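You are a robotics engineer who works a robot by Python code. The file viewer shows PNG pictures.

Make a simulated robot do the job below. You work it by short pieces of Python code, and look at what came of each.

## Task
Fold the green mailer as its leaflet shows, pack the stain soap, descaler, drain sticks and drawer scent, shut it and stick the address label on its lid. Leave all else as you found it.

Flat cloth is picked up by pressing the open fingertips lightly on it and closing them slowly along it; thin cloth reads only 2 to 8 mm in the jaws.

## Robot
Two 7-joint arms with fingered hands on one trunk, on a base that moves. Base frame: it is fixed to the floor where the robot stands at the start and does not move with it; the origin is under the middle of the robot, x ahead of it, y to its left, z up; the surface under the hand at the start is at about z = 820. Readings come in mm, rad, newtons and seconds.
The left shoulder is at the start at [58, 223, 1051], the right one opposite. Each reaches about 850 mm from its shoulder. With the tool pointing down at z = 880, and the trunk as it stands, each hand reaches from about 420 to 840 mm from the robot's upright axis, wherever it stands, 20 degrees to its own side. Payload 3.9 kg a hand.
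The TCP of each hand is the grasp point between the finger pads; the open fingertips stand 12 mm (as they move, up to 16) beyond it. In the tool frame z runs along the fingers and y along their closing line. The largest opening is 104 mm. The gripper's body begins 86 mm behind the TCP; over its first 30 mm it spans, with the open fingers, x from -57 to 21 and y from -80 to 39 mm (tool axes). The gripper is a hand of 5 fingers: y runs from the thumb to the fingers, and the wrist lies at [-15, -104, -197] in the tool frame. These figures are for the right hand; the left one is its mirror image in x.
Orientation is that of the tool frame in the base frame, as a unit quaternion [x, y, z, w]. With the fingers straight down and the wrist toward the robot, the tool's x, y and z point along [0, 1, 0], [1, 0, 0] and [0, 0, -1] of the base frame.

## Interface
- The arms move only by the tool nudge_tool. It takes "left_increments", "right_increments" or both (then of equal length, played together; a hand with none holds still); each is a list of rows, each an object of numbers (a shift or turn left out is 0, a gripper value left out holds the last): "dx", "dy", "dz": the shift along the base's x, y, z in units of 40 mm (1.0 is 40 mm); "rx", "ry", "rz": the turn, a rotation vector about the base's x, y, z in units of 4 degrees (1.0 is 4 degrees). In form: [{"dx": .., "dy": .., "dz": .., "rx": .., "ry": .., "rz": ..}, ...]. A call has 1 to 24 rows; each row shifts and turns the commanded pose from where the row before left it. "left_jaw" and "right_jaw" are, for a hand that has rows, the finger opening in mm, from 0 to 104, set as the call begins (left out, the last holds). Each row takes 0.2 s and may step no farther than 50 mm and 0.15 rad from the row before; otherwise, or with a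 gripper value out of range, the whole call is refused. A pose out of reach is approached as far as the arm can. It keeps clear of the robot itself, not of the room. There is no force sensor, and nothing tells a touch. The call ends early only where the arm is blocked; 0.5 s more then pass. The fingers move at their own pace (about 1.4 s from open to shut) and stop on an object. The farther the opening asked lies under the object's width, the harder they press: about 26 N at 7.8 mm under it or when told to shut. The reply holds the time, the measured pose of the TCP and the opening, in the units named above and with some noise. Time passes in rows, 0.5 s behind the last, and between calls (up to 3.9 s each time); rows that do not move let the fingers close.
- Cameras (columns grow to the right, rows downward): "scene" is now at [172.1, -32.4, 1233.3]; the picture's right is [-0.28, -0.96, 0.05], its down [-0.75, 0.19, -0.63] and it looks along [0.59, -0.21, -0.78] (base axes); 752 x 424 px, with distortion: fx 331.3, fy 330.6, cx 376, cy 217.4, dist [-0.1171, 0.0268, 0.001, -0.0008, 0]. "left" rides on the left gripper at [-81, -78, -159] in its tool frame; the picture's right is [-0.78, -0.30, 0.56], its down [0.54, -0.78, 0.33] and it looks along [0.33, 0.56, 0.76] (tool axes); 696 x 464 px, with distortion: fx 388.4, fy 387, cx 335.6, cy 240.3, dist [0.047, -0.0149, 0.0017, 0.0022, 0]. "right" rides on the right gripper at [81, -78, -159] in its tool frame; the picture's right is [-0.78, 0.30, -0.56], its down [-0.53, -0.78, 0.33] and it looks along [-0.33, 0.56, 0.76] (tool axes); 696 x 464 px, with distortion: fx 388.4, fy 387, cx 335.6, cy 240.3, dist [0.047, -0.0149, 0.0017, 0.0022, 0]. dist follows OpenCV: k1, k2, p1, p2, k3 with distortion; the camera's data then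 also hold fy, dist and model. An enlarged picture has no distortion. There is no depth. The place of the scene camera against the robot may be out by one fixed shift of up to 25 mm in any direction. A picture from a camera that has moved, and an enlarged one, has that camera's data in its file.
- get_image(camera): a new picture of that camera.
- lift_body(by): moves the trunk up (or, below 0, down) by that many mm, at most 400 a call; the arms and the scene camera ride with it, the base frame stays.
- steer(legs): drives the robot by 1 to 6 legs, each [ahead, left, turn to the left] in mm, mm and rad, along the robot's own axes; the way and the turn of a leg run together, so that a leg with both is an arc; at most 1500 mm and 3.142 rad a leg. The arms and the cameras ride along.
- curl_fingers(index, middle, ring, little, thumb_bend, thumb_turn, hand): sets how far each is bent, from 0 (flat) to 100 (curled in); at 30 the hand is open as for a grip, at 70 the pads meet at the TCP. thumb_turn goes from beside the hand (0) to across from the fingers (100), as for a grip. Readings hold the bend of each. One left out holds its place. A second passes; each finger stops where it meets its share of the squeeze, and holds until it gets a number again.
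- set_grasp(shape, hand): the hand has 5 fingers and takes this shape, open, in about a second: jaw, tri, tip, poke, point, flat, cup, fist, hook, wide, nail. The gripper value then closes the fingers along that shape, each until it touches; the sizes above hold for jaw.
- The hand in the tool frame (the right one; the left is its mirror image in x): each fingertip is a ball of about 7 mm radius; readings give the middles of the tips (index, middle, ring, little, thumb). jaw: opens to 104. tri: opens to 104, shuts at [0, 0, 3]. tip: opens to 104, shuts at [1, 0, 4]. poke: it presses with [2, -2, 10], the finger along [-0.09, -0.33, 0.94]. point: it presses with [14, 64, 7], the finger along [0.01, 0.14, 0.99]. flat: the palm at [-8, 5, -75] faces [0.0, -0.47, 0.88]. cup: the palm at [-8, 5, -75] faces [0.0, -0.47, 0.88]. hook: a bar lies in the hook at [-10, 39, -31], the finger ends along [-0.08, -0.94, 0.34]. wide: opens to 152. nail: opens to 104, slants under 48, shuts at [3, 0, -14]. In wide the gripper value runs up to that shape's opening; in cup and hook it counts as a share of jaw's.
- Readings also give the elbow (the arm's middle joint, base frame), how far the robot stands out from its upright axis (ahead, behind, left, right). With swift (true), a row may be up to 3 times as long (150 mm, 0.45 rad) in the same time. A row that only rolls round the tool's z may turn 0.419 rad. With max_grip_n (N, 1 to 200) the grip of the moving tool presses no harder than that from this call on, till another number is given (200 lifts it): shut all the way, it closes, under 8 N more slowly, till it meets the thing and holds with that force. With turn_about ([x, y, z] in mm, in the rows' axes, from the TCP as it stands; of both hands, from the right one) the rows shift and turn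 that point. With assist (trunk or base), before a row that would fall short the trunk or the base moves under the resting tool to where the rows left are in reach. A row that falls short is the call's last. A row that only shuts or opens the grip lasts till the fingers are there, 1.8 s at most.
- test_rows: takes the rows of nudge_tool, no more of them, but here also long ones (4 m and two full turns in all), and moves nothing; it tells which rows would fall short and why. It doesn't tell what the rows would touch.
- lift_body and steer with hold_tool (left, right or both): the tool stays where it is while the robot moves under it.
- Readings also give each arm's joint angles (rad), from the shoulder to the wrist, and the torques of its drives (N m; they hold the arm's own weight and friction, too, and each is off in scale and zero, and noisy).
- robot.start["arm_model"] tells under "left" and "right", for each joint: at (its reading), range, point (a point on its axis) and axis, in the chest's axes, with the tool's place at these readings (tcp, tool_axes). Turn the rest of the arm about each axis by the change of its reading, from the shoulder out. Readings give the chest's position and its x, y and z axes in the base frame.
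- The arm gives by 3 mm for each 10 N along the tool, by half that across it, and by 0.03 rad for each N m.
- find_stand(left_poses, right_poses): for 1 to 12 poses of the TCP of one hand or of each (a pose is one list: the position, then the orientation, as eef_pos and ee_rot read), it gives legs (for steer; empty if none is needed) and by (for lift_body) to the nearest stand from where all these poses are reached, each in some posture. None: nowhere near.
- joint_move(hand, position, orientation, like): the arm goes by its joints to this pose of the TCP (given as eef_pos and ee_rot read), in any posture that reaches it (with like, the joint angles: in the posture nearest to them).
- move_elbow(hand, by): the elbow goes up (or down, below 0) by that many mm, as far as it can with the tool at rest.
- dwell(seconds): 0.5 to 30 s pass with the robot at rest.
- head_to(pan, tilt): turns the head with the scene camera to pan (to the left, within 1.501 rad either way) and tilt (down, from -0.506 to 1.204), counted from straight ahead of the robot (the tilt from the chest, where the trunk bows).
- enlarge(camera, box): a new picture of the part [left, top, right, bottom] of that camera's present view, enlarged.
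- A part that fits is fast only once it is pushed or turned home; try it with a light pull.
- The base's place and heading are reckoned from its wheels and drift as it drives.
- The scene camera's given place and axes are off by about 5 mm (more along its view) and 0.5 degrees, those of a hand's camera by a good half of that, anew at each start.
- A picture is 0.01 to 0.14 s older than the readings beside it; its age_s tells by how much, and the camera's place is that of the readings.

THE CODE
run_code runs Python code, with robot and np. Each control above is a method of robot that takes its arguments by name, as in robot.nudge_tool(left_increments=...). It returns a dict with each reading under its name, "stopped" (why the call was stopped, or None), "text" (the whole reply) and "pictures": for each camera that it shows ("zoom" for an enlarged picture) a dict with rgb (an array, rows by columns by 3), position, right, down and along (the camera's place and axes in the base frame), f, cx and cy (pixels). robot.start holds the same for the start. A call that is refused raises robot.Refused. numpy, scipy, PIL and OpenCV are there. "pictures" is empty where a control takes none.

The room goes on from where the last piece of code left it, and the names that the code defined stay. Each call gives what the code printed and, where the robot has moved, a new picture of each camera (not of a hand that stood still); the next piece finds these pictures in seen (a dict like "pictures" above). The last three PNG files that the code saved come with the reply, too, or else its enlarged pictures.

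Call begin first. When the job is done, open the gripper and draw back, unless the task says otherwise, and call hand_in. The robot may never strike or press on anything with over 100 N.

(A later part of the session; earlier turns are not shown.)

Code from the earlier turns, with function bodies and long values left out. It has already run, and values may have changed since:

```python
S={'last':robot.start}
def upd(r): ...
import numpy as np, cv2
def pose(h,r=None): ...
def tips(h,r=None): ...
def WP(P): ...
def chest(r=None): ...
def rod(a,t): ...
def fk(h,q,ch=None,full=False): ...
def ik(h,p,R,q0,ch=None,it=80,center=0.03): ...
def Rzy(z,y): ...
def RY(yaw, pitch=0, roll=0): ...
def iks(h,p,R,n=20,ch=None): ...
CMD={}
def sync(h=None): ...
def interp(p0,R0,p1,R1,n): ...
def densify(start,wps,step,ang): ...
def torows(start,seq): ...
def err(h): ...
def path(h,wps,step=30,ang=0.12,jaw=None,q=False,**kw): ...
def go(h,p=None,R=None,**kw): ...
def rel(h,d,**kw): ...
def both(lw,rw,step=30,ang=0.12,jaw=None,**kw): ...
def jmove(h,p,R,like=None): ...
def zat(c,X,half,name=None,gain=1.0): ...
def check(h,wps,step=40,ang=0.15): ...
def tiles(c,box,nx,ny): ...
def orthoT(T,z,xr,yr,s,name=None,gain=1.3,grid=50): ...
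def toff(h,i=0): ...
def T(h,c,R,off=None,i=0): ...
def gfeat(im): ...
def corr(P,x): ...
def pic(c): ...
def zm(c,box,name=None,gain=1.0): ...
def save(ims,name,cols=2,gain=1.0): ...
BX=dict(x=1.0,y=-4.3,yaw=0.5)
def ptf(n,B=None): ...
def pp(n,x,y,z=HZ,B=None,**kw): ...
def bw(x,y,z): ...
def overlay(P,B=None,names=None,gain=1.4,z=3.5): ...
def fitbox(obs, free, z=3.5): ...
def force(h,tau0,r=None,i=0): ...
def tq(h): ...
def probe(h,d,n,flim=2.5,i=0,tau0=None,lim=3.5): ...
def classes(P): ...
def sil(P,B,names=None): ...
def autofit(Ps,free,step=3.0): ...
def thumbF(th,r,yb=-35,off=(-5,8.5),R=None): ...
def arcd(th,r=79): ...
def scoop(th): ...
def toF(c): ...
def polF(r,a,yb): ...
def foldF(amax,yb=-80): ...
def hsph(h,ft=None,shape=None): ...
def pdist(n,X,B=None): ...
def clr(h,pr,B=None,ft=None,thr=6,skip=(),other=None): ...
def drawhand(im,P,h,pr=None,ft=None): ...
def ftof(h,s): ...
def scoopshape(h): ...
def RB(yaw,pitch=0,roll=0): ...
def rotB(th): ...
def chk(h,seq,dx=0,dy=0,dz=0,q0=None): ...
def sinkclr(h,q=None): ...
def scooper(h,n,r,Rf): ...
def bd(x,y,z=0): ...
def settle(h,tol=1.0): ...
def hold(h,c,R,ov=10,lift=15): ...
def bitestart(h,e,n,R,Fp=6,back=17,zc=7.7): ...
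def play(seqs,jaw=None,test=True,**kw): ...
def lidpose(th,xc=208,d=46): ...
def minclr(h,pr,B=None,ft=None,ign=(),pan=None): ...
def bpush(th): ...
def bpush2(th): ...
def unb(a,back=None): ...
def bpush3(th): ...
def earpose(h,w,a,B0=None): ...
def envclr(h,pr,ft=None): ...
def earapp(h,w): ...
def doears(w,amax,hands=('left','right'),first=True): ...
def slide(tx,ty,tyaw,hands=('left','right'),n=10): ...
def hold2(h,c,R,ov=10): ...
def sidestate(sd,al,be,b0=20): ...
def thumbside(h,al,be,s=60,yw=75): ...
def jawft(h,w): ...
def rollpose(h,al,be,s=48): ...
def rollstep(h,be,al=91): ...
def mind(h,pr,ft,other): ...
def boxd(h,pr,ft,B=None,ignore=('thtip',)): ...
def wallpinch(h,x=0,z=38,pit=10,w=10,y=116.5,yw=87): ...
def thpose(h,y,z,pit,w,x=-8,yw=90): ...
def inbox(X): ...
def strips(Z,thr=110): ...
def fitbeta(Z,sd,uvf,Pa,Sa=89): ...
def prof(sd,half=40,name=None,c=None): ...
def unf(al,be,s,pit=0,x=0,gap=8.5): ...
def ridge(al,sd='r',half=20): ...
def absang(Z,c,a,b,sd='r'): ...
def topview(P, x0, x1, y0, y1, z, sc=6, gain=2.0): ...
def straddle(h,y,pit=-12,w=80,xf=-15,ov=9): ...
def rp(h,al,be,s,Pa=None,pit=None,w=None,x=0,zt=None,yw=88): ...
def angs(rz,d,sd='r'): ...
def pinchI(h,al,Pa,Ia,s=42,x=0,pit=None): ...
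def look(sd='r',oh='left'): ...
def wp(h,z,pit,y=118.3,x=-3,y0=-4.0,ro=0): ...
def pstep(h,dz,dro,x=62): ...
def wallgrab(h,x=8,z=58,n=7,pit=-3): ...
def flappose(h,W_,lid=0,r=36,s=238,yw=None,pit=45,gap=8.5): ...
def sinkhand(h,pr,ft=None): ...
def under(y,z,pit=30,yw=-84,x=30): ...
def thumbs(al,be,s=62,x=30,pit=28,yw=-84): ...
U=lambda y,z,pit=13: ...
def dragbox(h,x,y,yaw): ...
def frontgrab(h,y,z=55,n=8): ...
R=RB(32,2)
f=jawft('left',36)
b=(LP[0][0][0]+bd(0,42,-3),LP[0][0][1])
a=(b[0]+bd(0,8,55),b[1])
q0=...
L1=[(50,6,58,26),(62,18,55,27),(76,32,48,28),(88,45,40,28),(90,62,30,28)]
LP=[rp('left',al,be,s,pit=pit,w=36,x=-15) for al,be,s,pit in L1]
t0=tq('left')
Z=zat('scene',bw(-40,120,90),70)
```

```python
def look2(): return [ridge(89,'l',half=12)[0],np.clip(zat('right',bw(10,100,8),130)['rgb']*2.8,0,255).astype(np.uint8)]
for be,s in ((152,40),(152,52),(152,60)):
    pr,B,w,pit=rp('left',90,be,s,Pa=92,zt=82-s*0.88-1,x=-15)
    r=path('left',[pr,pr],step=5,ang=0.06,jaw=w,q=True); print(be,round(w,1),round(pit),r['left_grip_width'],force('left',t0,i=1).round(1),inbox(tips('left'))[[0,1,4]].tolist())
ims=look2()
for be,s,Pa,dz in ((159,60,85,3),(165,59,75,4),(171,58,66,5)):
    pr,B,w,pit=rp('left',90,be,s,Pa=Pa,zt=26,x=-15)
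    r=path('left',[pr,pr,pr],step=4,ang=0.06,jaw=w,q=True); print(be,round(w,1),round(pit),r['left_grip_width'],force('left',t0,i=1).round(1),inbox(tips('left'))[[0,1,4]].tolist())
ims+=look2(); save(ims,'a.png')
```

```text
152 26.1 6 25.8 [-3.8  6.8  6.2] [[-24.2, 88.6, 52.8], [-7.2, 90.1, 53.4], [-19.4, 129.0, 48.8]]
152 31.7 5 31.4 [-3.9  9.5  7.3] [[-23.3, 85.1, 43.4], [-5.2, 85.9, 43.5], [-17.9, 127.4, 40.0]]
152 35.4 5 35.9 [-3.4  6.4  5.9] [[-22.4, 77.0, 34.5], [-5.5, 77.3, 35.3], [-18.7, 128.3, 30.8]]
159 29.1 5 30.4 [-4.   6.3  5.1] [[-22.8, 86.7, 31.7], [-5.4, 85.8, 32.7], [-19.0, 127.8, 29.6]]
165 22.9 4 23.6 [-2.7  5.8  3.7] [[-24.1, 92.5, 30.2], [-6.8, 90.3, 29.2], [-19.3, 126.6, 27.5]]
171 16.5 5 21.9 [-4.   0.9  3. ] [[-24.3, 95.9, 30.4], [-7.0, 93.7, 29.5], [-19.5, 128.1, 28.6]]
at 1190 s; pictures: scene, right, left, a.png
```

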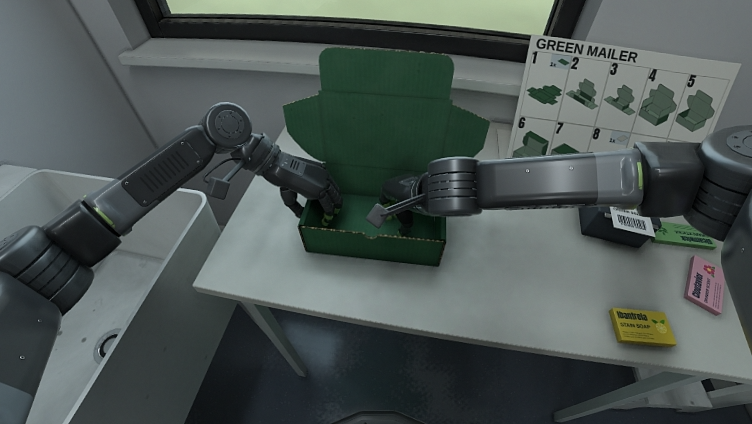

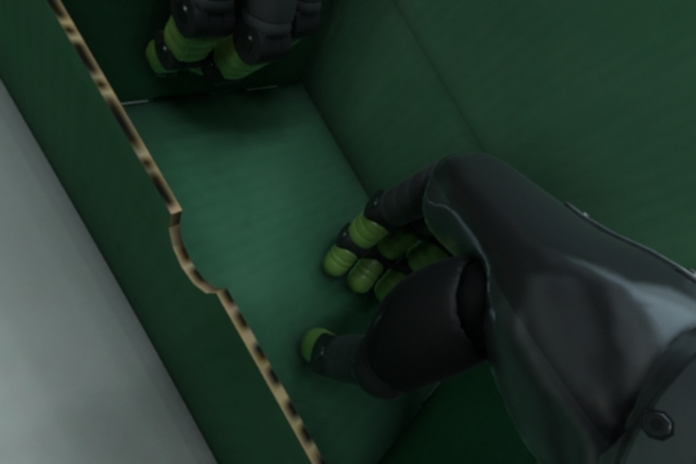

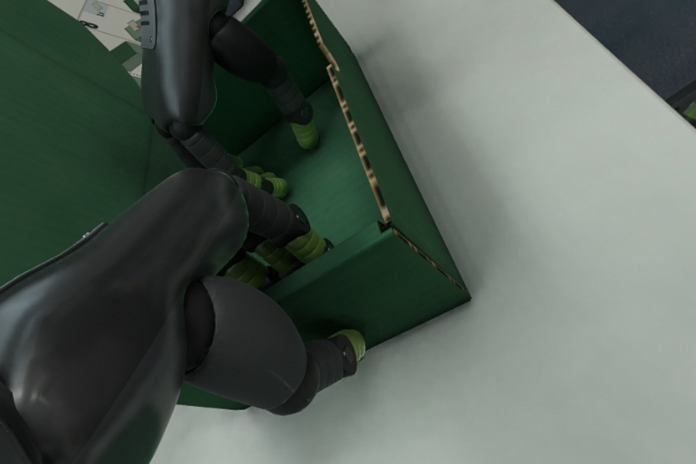

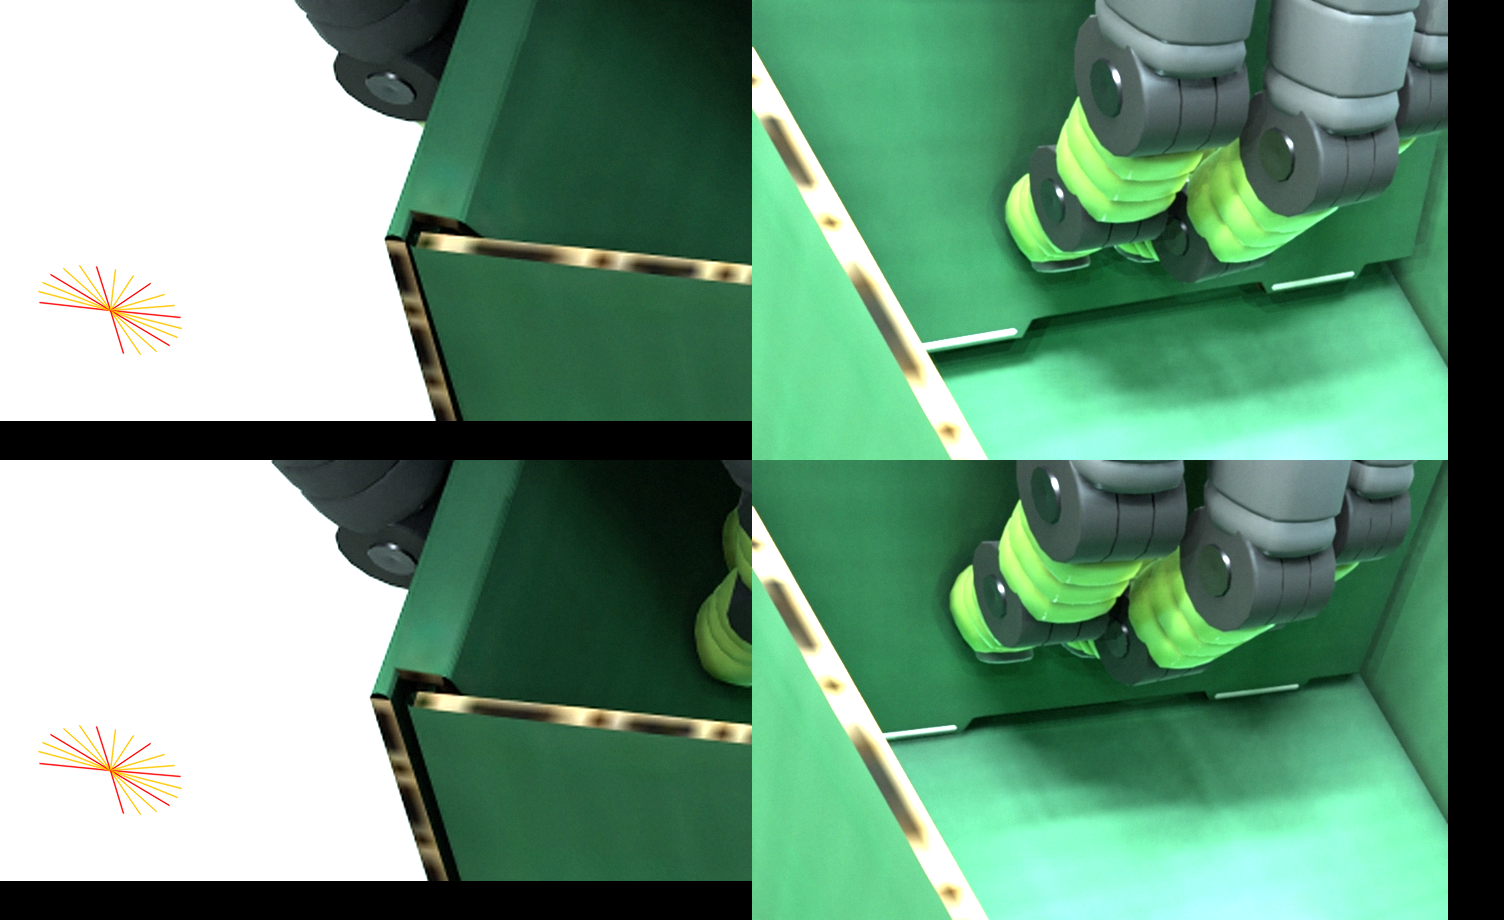

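```python
ims=[]
for y,w,pit in ((112.5,12,9),(114.5,7,13),(116,3,15)):
    pr=T('left',bw(-18.5,y,29),RB(-88,pit),[0,0,3])
    r=path('left',[pr,pr,pr],step=4,ang=0.05,jaw=w,q=True); print(w,r['left_grip_width'],force('left',t0,i=1).round(1),err('left'),inbox(tips('left'))[[0,1,4]].tolist())
    ims+=look2()
save(ims,'a.png')
```

```text
12 18.2 [-3.4  5.8  1.3] ([-0.1, 1.6, -1.1], 0.5) [[-23.9, 100.5, 30.3], [-6.9, 98.8, 31.5], [-18.9, 127.2, 27.4]]
7 16.5 [-2.7  5.1 -0.3] ([-0.0, 0.9, -0.9], 0.3) [[-23.3, 102.4, 30.8], [-6.8, 100.9, 32.1], [-19.0, 126.5, 27.2]]
3 16.0 [-1.7  4.8 -1. ] ([0.1, 1.2, 0.2], 0.2) [[-23.0, 105.4, 32.4], [-7.9, 104.1, 33.8], [-19.1, 128.2, 28.5]]
at 1193 s; pictures: scene, left, a.png
```

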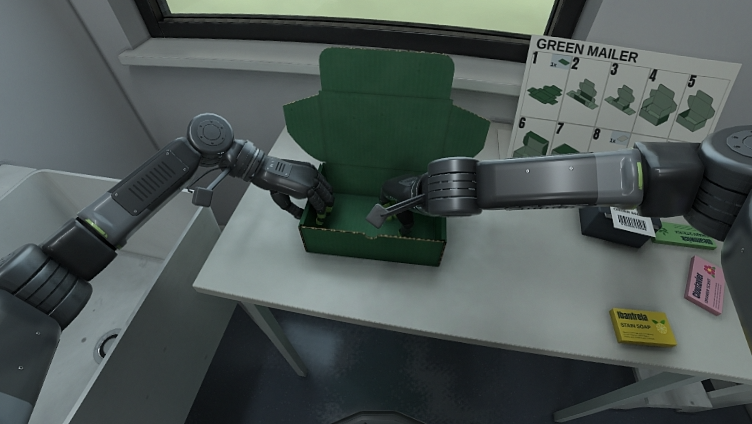

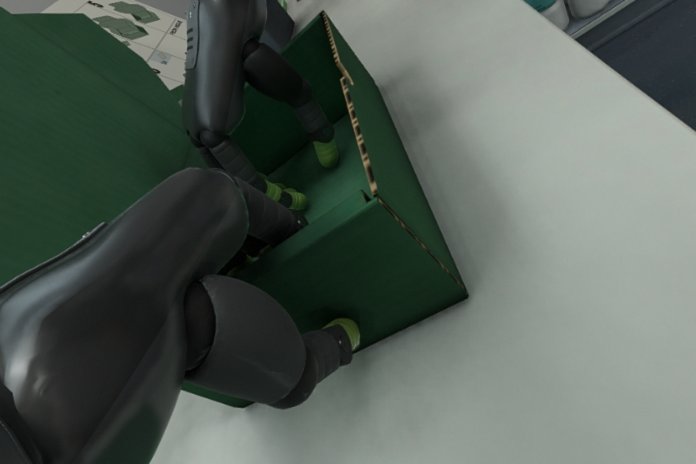

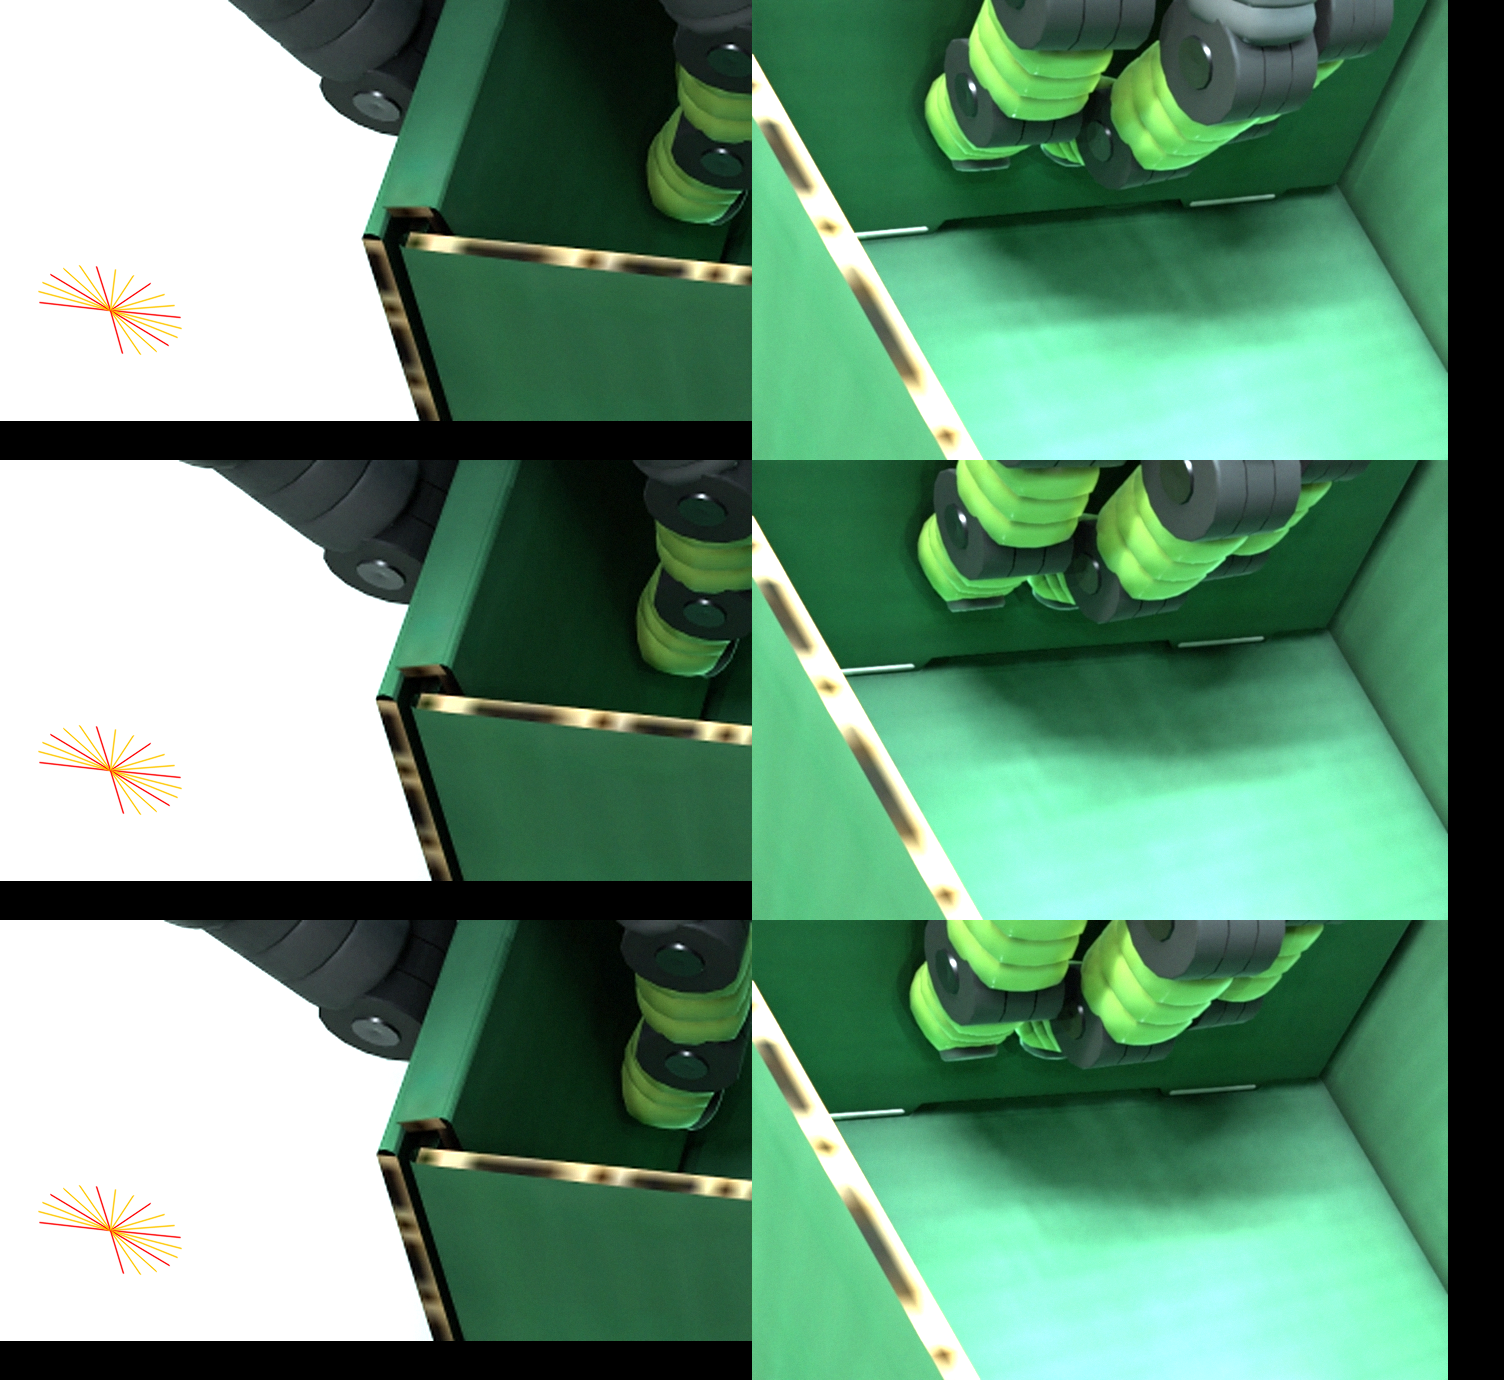

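```python
ims=[]
for y,pit in ((118,18),(119.5,21)):
    pr=T('left',bw(-18.5,y,30),RB(-88,pit),[0,0,3])
    r=path('left',[pr]*5,step=4,ang=0.05,jaw=0,q=True); print(r['left_grip_width'],force('left',t0,i=1).round(1),err('left'),inbox(tips('left'))[[0,1,4]].tolist(),sinkclr('left'))
    ims+=look2()
save(ims,'a.png')
```

```text
12.3 [-4.2  3.9 -4.1] ([0.5, -0.8, -0.9], 0.9) [[-24.6, 107.4, 32.9], [-7.0, 107.2, 33.5], [-18.8, 126.3, 28.3]] 69
11.7 [-5.2  1.7 -5.4] ([0.4, -2.4, -0.5], 1.3) [[-23.8, 108.1, 32.4], [-7.3, 107.2, 34.3], [-18.2, 126.2, 27.7]] 65
at 1196 s; pictures: scene, left, a.png
```

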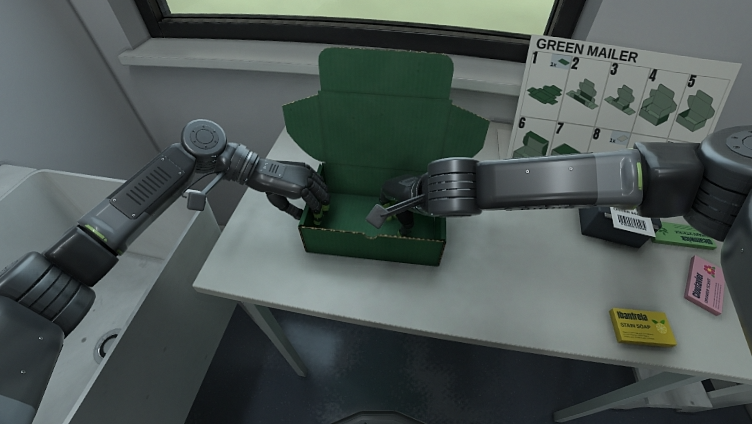

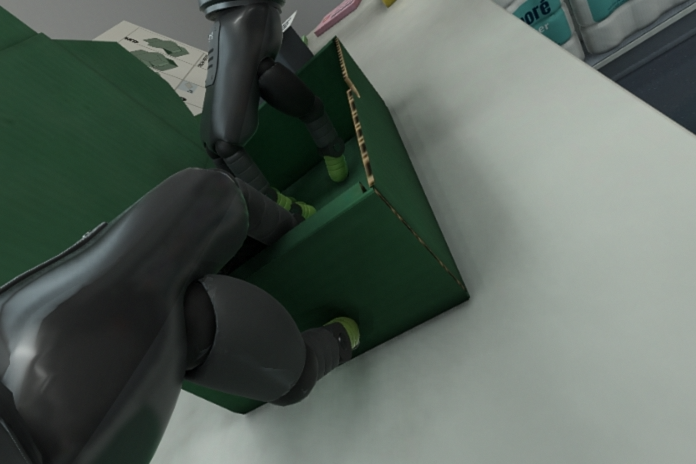

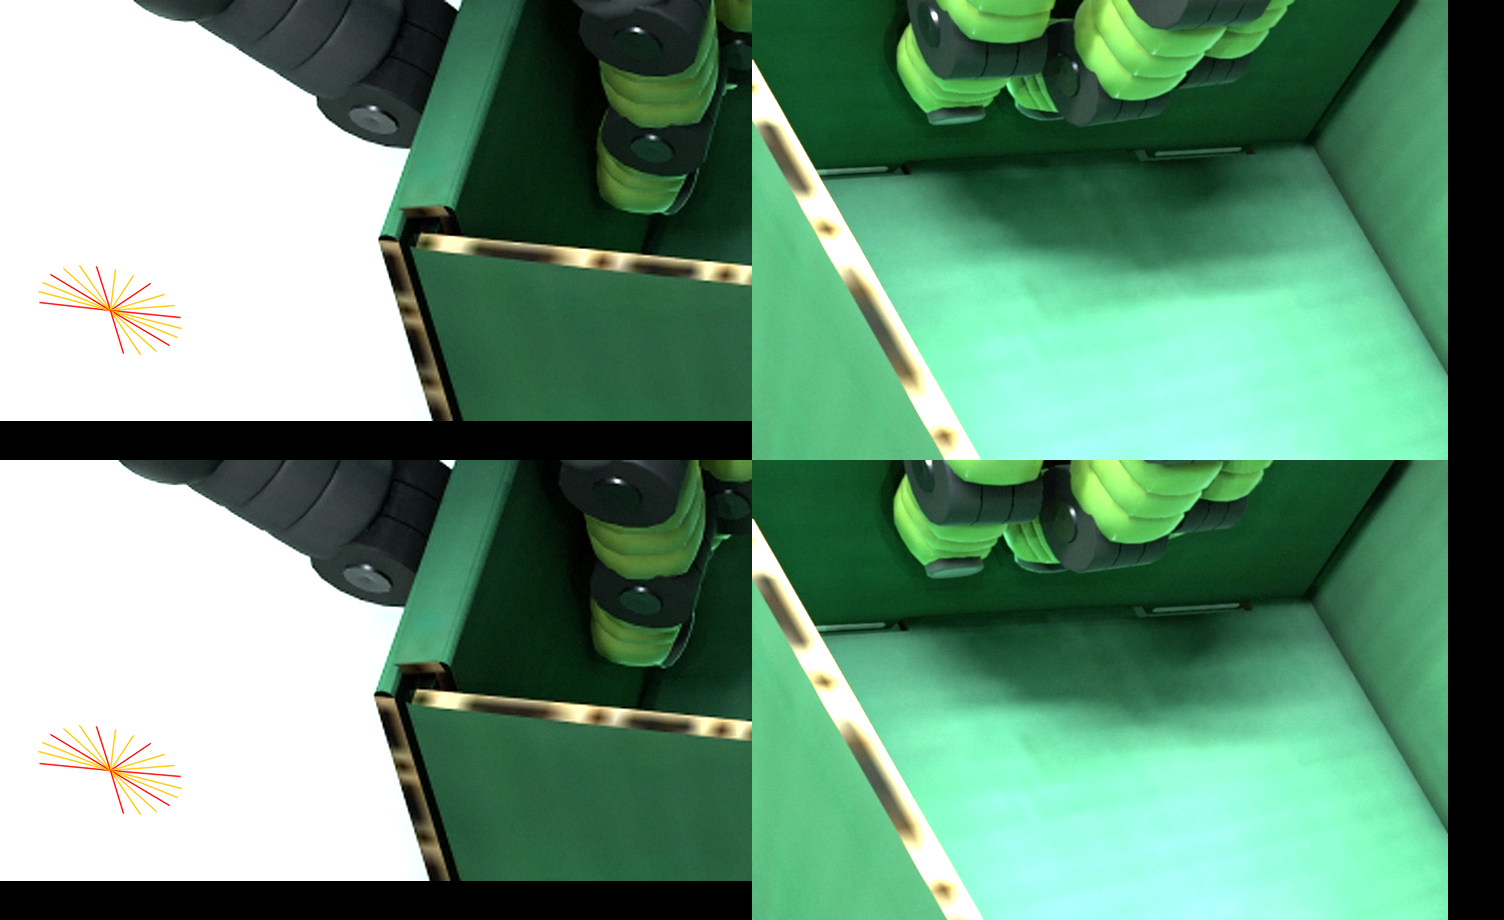

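```python
ims=[]
pr=T('left',bw(-18.5,117,28),RB(-88,8),[0,0,3])
r=path('left',[pr]*2,step=3,ang=0.05,q=True); ims+=look2()
r=path('left',[(pr[0]-[0,0,3],pr[1])]*4,step=3,ang=0.05,jaw=12,q=True); print(r['left_grip_width'],force('left',t0,i=1).round(1),err('left'),inbox(tips('left'))[[0,1,4]].tolist())
ims+=look2()
save(ims,'a.png')
```

```text
13.1 [-1.9  4.1  2.3] ([0.6, 0.3, 0.7], 0.3) [[-23.2, 107.8, 26.4], [-6.2, 105.0, 27.4], [-18.8, 129.1, 25.6]]
at 1199 s; pictures: scene, left, a.png
```

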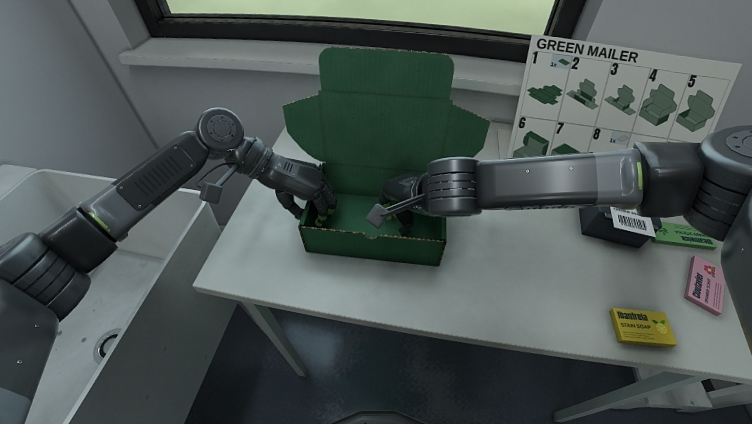

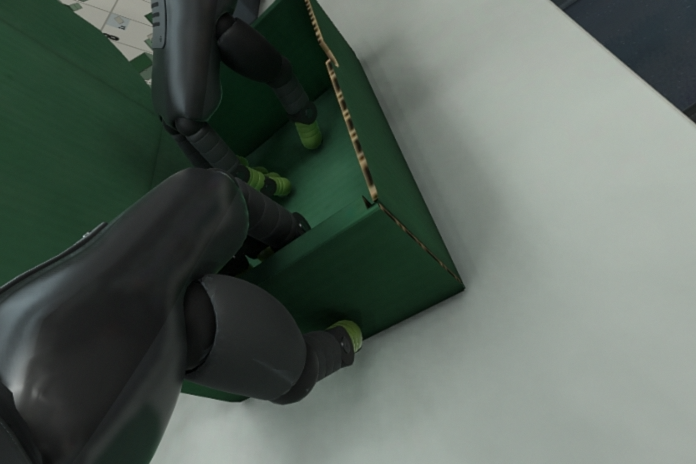

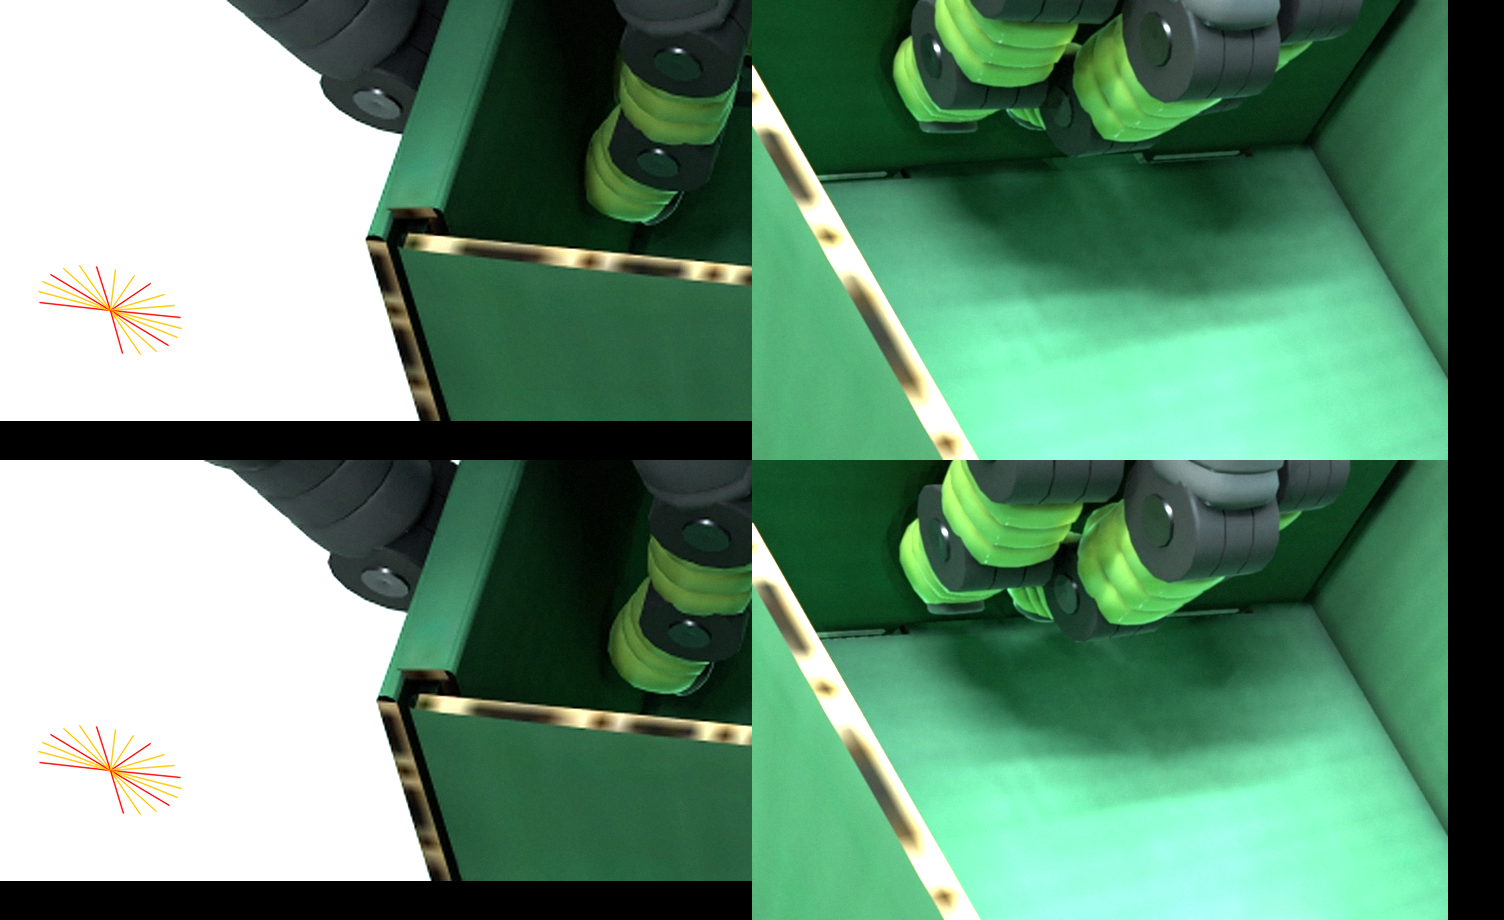

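```python
r=path('left',[(CMD['left'][0]+bd(0,-6,0),None)]*4,jaw=28,q=True); upd(robot.dwell(seconds=1)); ims=look2()
save(ims,'a.png')
```

```text
at 1201 s; pictures: scene, left, a.png
```

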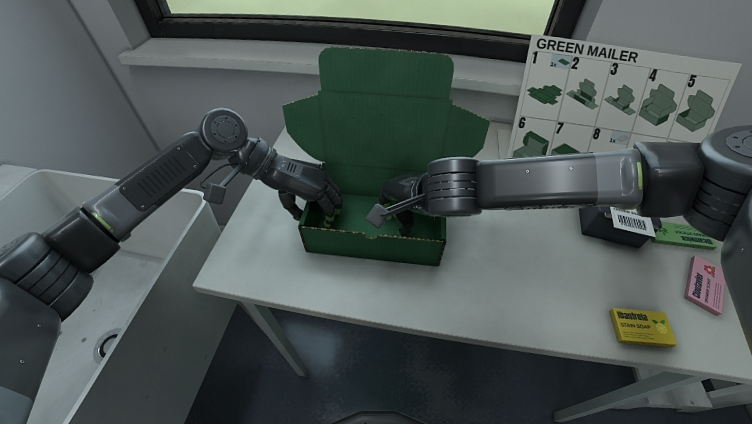

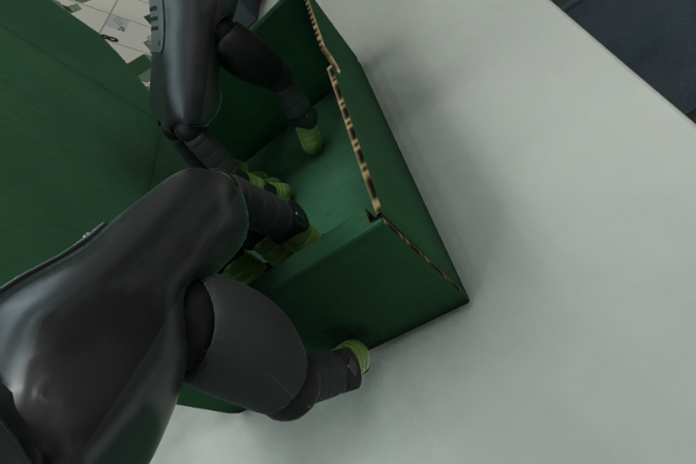

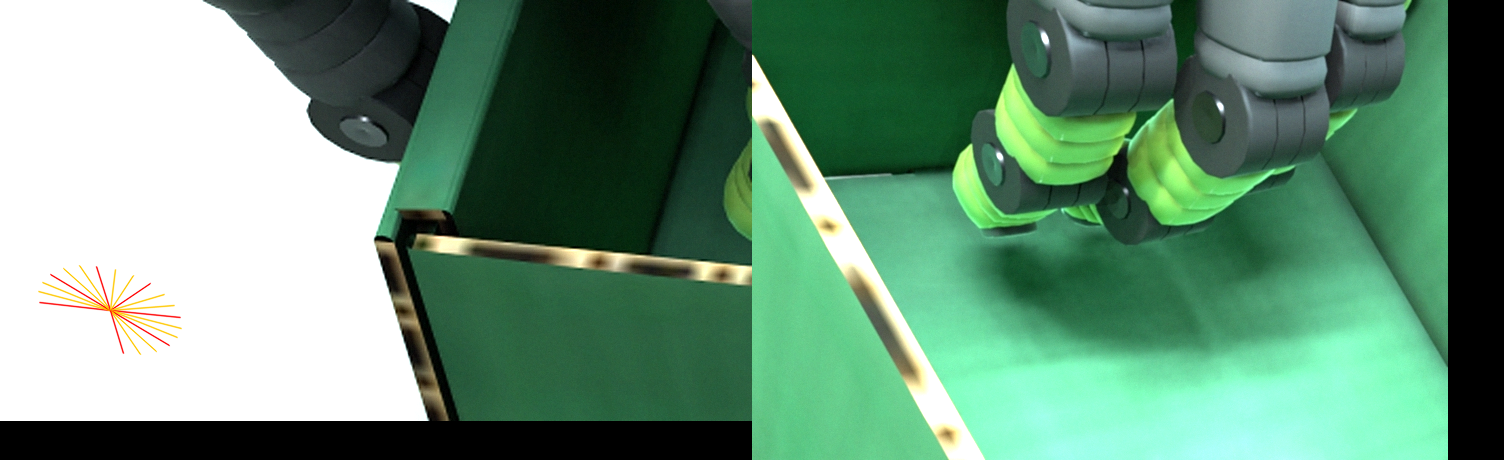

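```python
rel('left',(0,0,80),step=15,q=True)
path('left',[(None,None)]*3,jaw=44,q=True); ft=np.array(S['last']['left_fingertips']); off=(ft[0]+ft[1])/2
R=RB(-90,4); path('left',[T('left',bw(-5,115.3,102),R,off)],step=12,q=True); settle('left')
z=zat('scene',bw(-10,115,90),24); t0=tq('left'); print(inbox(tips('left'))[:3].tolist())
path('left',[T('left',bw(-5,115.3,91),R,off)],step=3,q=True); ims=[np.clip(zat('scene',bw(-10,115,90),24)['rgb']*2.4,0,255).astype(np.uint8)]
for k in range(9):
    rel('left',(0,0,-2.2),q=True); F=force('left',t0,i=1); tp=inbox(tips('left')); print(F.round(1),tp[:2].tolist())
    if F[2]>28 or tp[1,2]<85.5: break
ims+=look2(); save(ims,'a.png')
```

```text
left rebased [ 0.   0.4 -1.1] 0.7
[[-13.0, 112.3, 101.5], [3.7, 112.3, 102.4], [20.6, 111.5, 105.8]]
[-0.4 -0.1  0.6] [[-12.4, 114.8, 90.0], [4.3, 114.8, 90.9]]
[-0.2 -0.9  1.3] [[-12.2, 114.4, 88.9], [4.5, 114.3, 89.8]]
[ 0.5 -0.4  5. ] [[-12.4, 114.3, 88.7], [4.1, 114.4, 89.4]]
[-0.5 -0.2  7.4] [[-12.5, 114.1, 88.6], [4.0, 114.2, 89.3]]
[ 0.4 -2.1 10.9] [[-12.9, 114.0, 87.0], [3.2, 113.8, 88.5]]
[-0.6 -1.2 12.6] [[-10.8, 112.1, 87.6], [6.1, 112.4, 89.5]]
[-0.9 -0.6 16. ] [[-11.9, 112.9, 86.7], [5.1, 113.1, 88.7]]
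[-0.8 -0.9 17.2] [[-12.6, 110.7, 85.8], [4.5, 111.1, 86.4]]
[-1.5 -0.5 21.7] [[-12.5, 110.9, 85.9], [4.6, 111.3, 86.6]]
at 1212 s; pictures: scene, left, a.png
```

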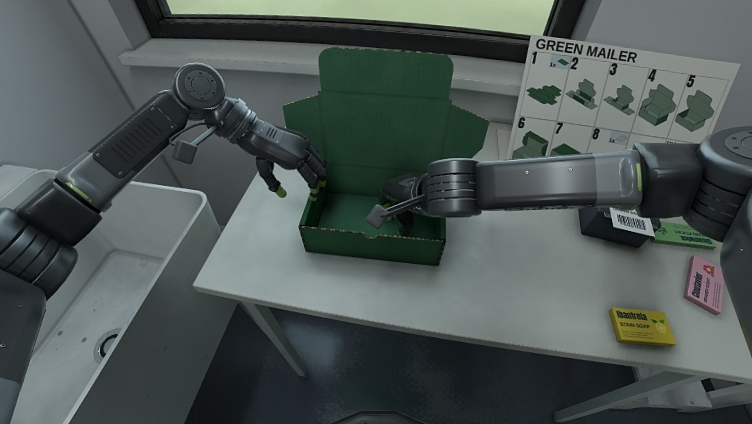

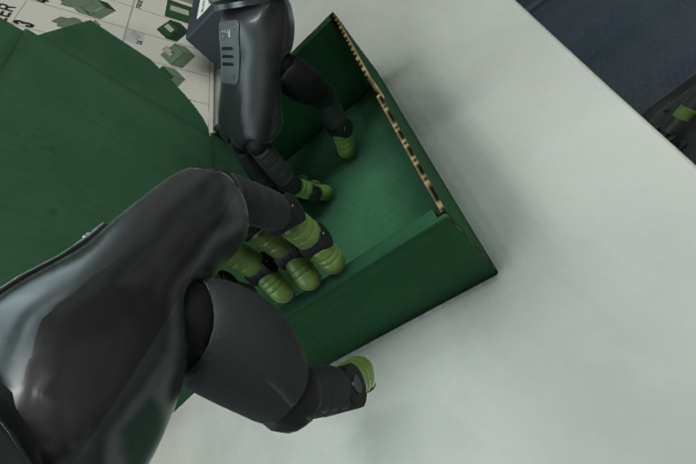

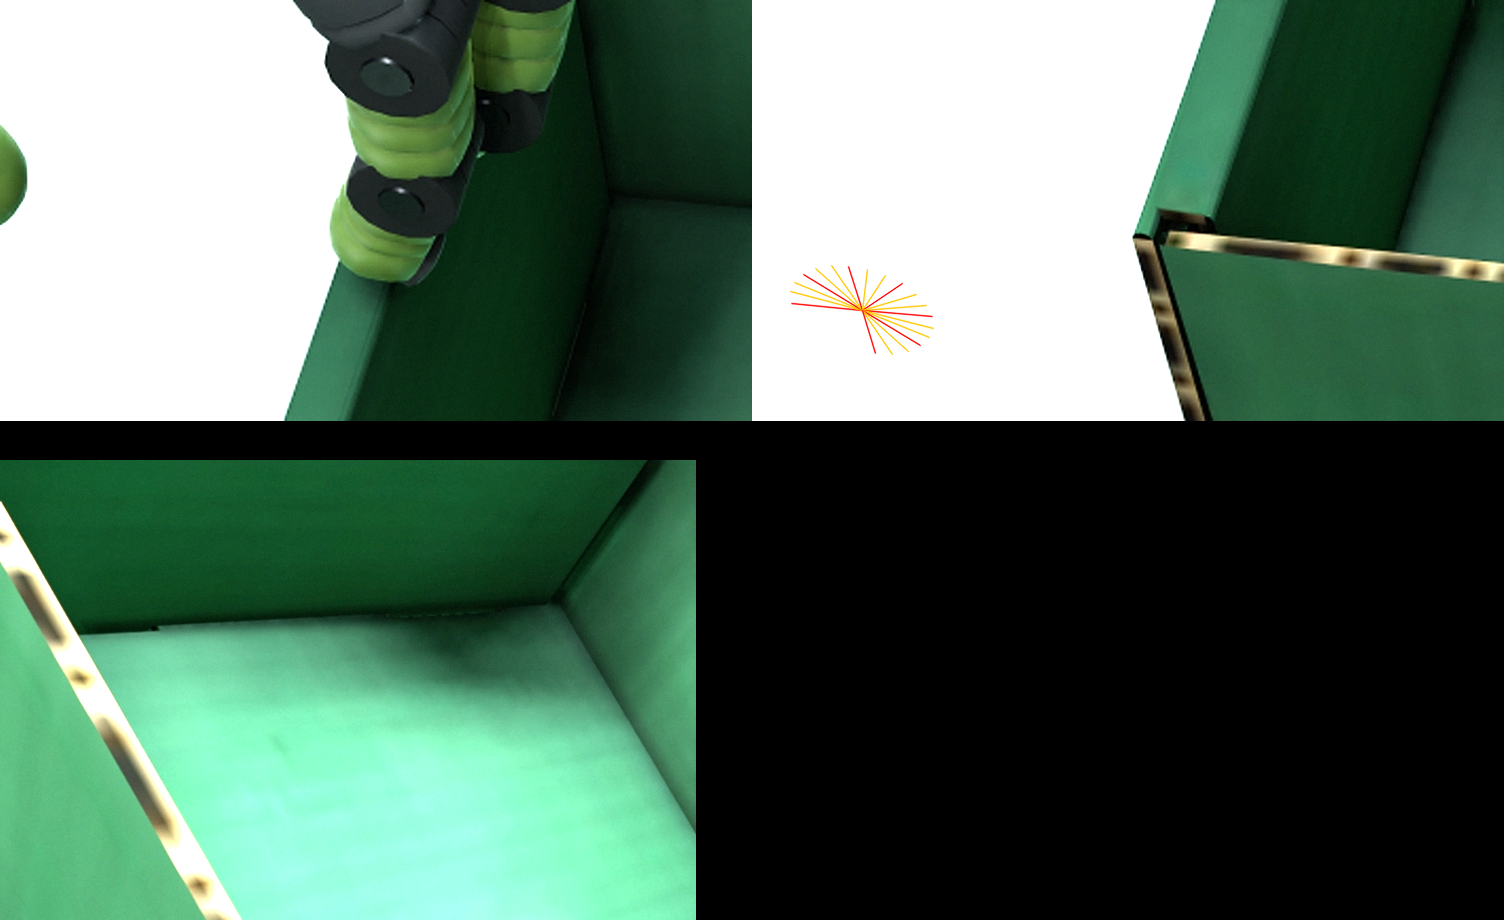

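```python
upd(robot.dwell(seconds=3))
rel('left',(0,0,28),step=5,q=True); go('left',bw(-10,190,150),RB(-70,5),q=True); upd(robot.dwell(seconds=2))
ims=look2(); ims.append(np.clip(zat('right',bw(-30,112,4),40)['rgb']*3.0,0,255).astype(np.uint8)); ims.append(np.clip(zat('right',bw(41,112,4),40)['rgb']*3.0,0,255).astype(np.uint8)); save(ims,'a.png')
```

```text
at 1220 s; pictures: scene, left, a.png
```

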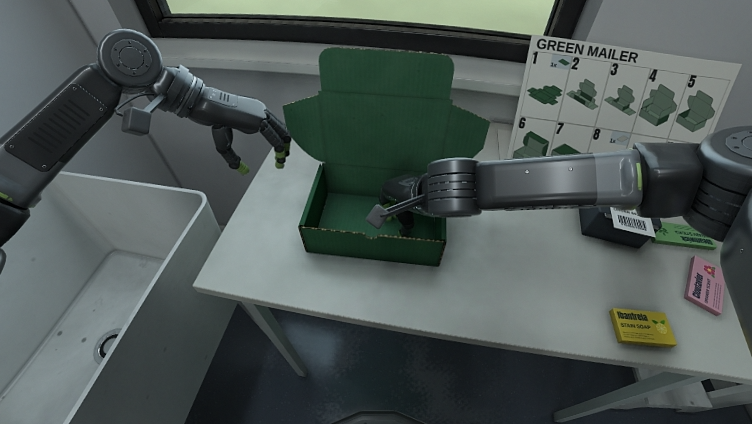

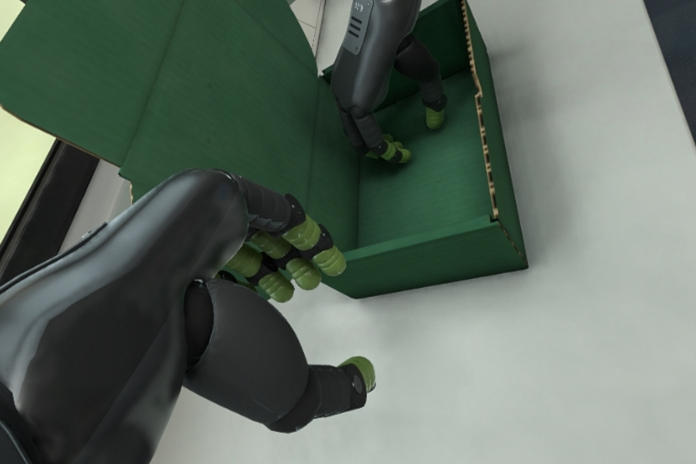

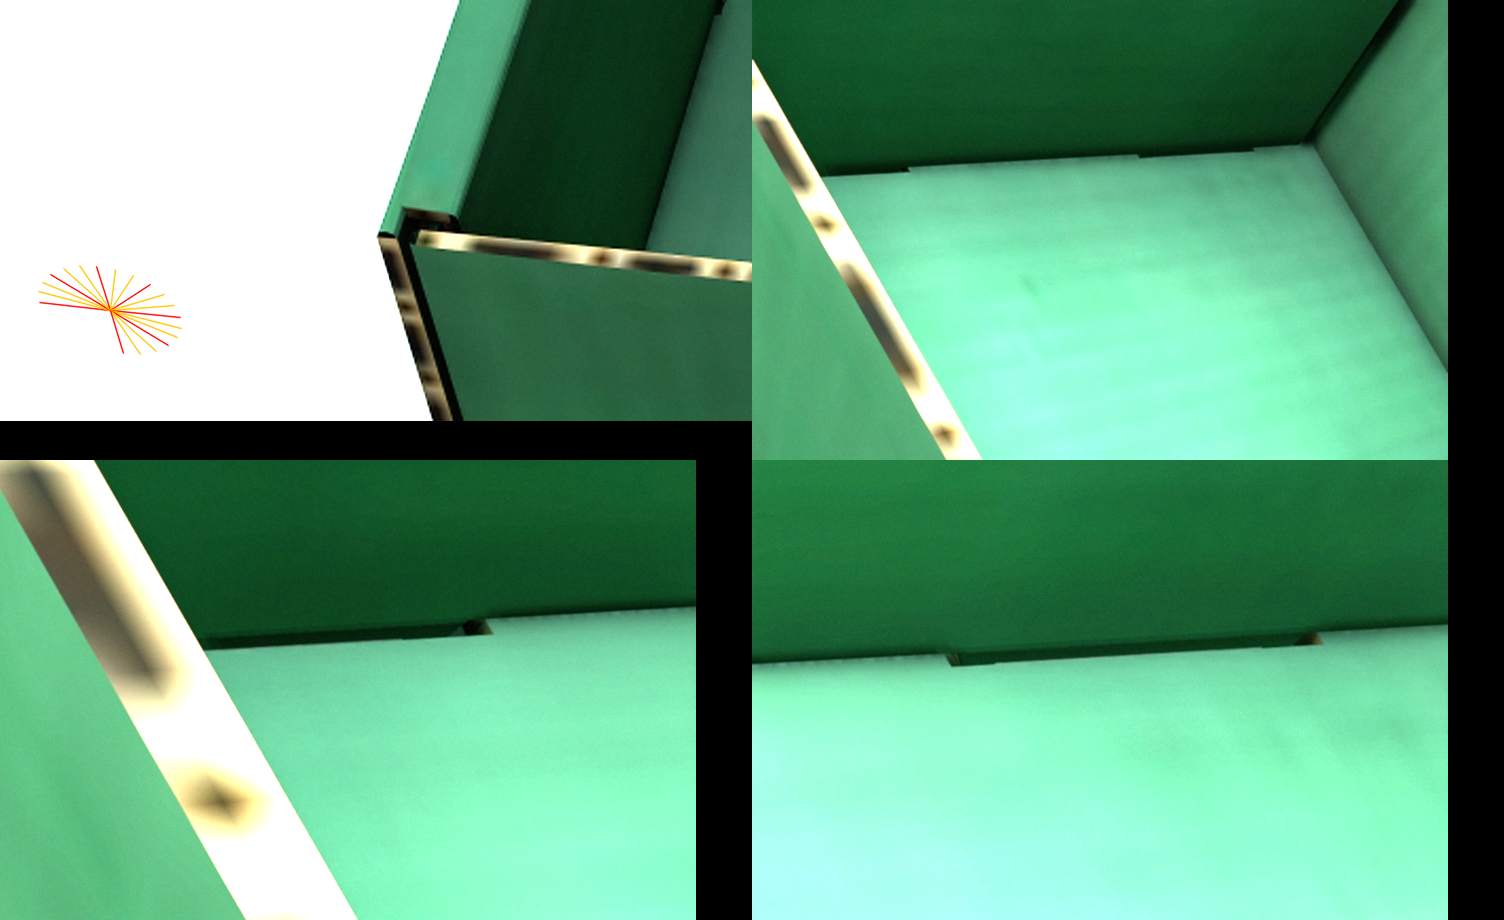

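```python
BX.update(Sl=90,Pl=90,Il=90,Fel=90,Bel=90,Fer=90,Ber=90,F=88)
p=CMD['right'][0]; path('right',[(p+[0,0,25],None),(p+[0,0,140],None)],step=20,q=True)
both([(np.array([-60,230,230.]),RY(-30,5))],[(np.array([-40,-120,250.]),RY(40,5))])
r=S['last']; print({k:v for k,v in r.items() if k not in ('pictures','text') and not k.startswith(('left_','right_'))})
ims=[]
for pan,tilt in ((-0.6,1.2),(-1.45,0.9),(1.45,0.9),(0.3,1.2)):
    upd(robot.head_to(pan=pan,tilt=tilt)); ims.append(pic('scene'))
save(ims,'a.png',gain=1.5)
```

```text
left at [-59.9, 227.9, 233.4] err ([0.1, -2.1, 3.4], 0.2) elb [-401.0, 446.0, 311.0]
right at [-39.2, -118.7, 250.1] err ([0.8, 1.3, 0.1], 0.4) elb [-181.0, -506.0, 420.0]
{'stopped': None, 'time': 1224.0, "left joints allow a turn about the tool's z of": [2.967, -3.142], "right joints allow a turn about the tool's z of": [2.793, -3.491], 'trunk travel left (down, up)': [-271.0, 120.0], 'robot x, y, heading': [33.2, 161.5, -0.193], 'stands out': [546.0, 380.0, 585.0, 534.0], 'chest position': [20.0, 166.5, 1163.6], 'chest axes': [[0.9801, -0.1925, -0.049], [0.1927, 0.9813, -0.0005], [0.0482, -0.009, 0.9988]], 'head pan, tilt': [0.0, 0.848]}
at 1232 s; pictures: scene, right, left, a.png
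```

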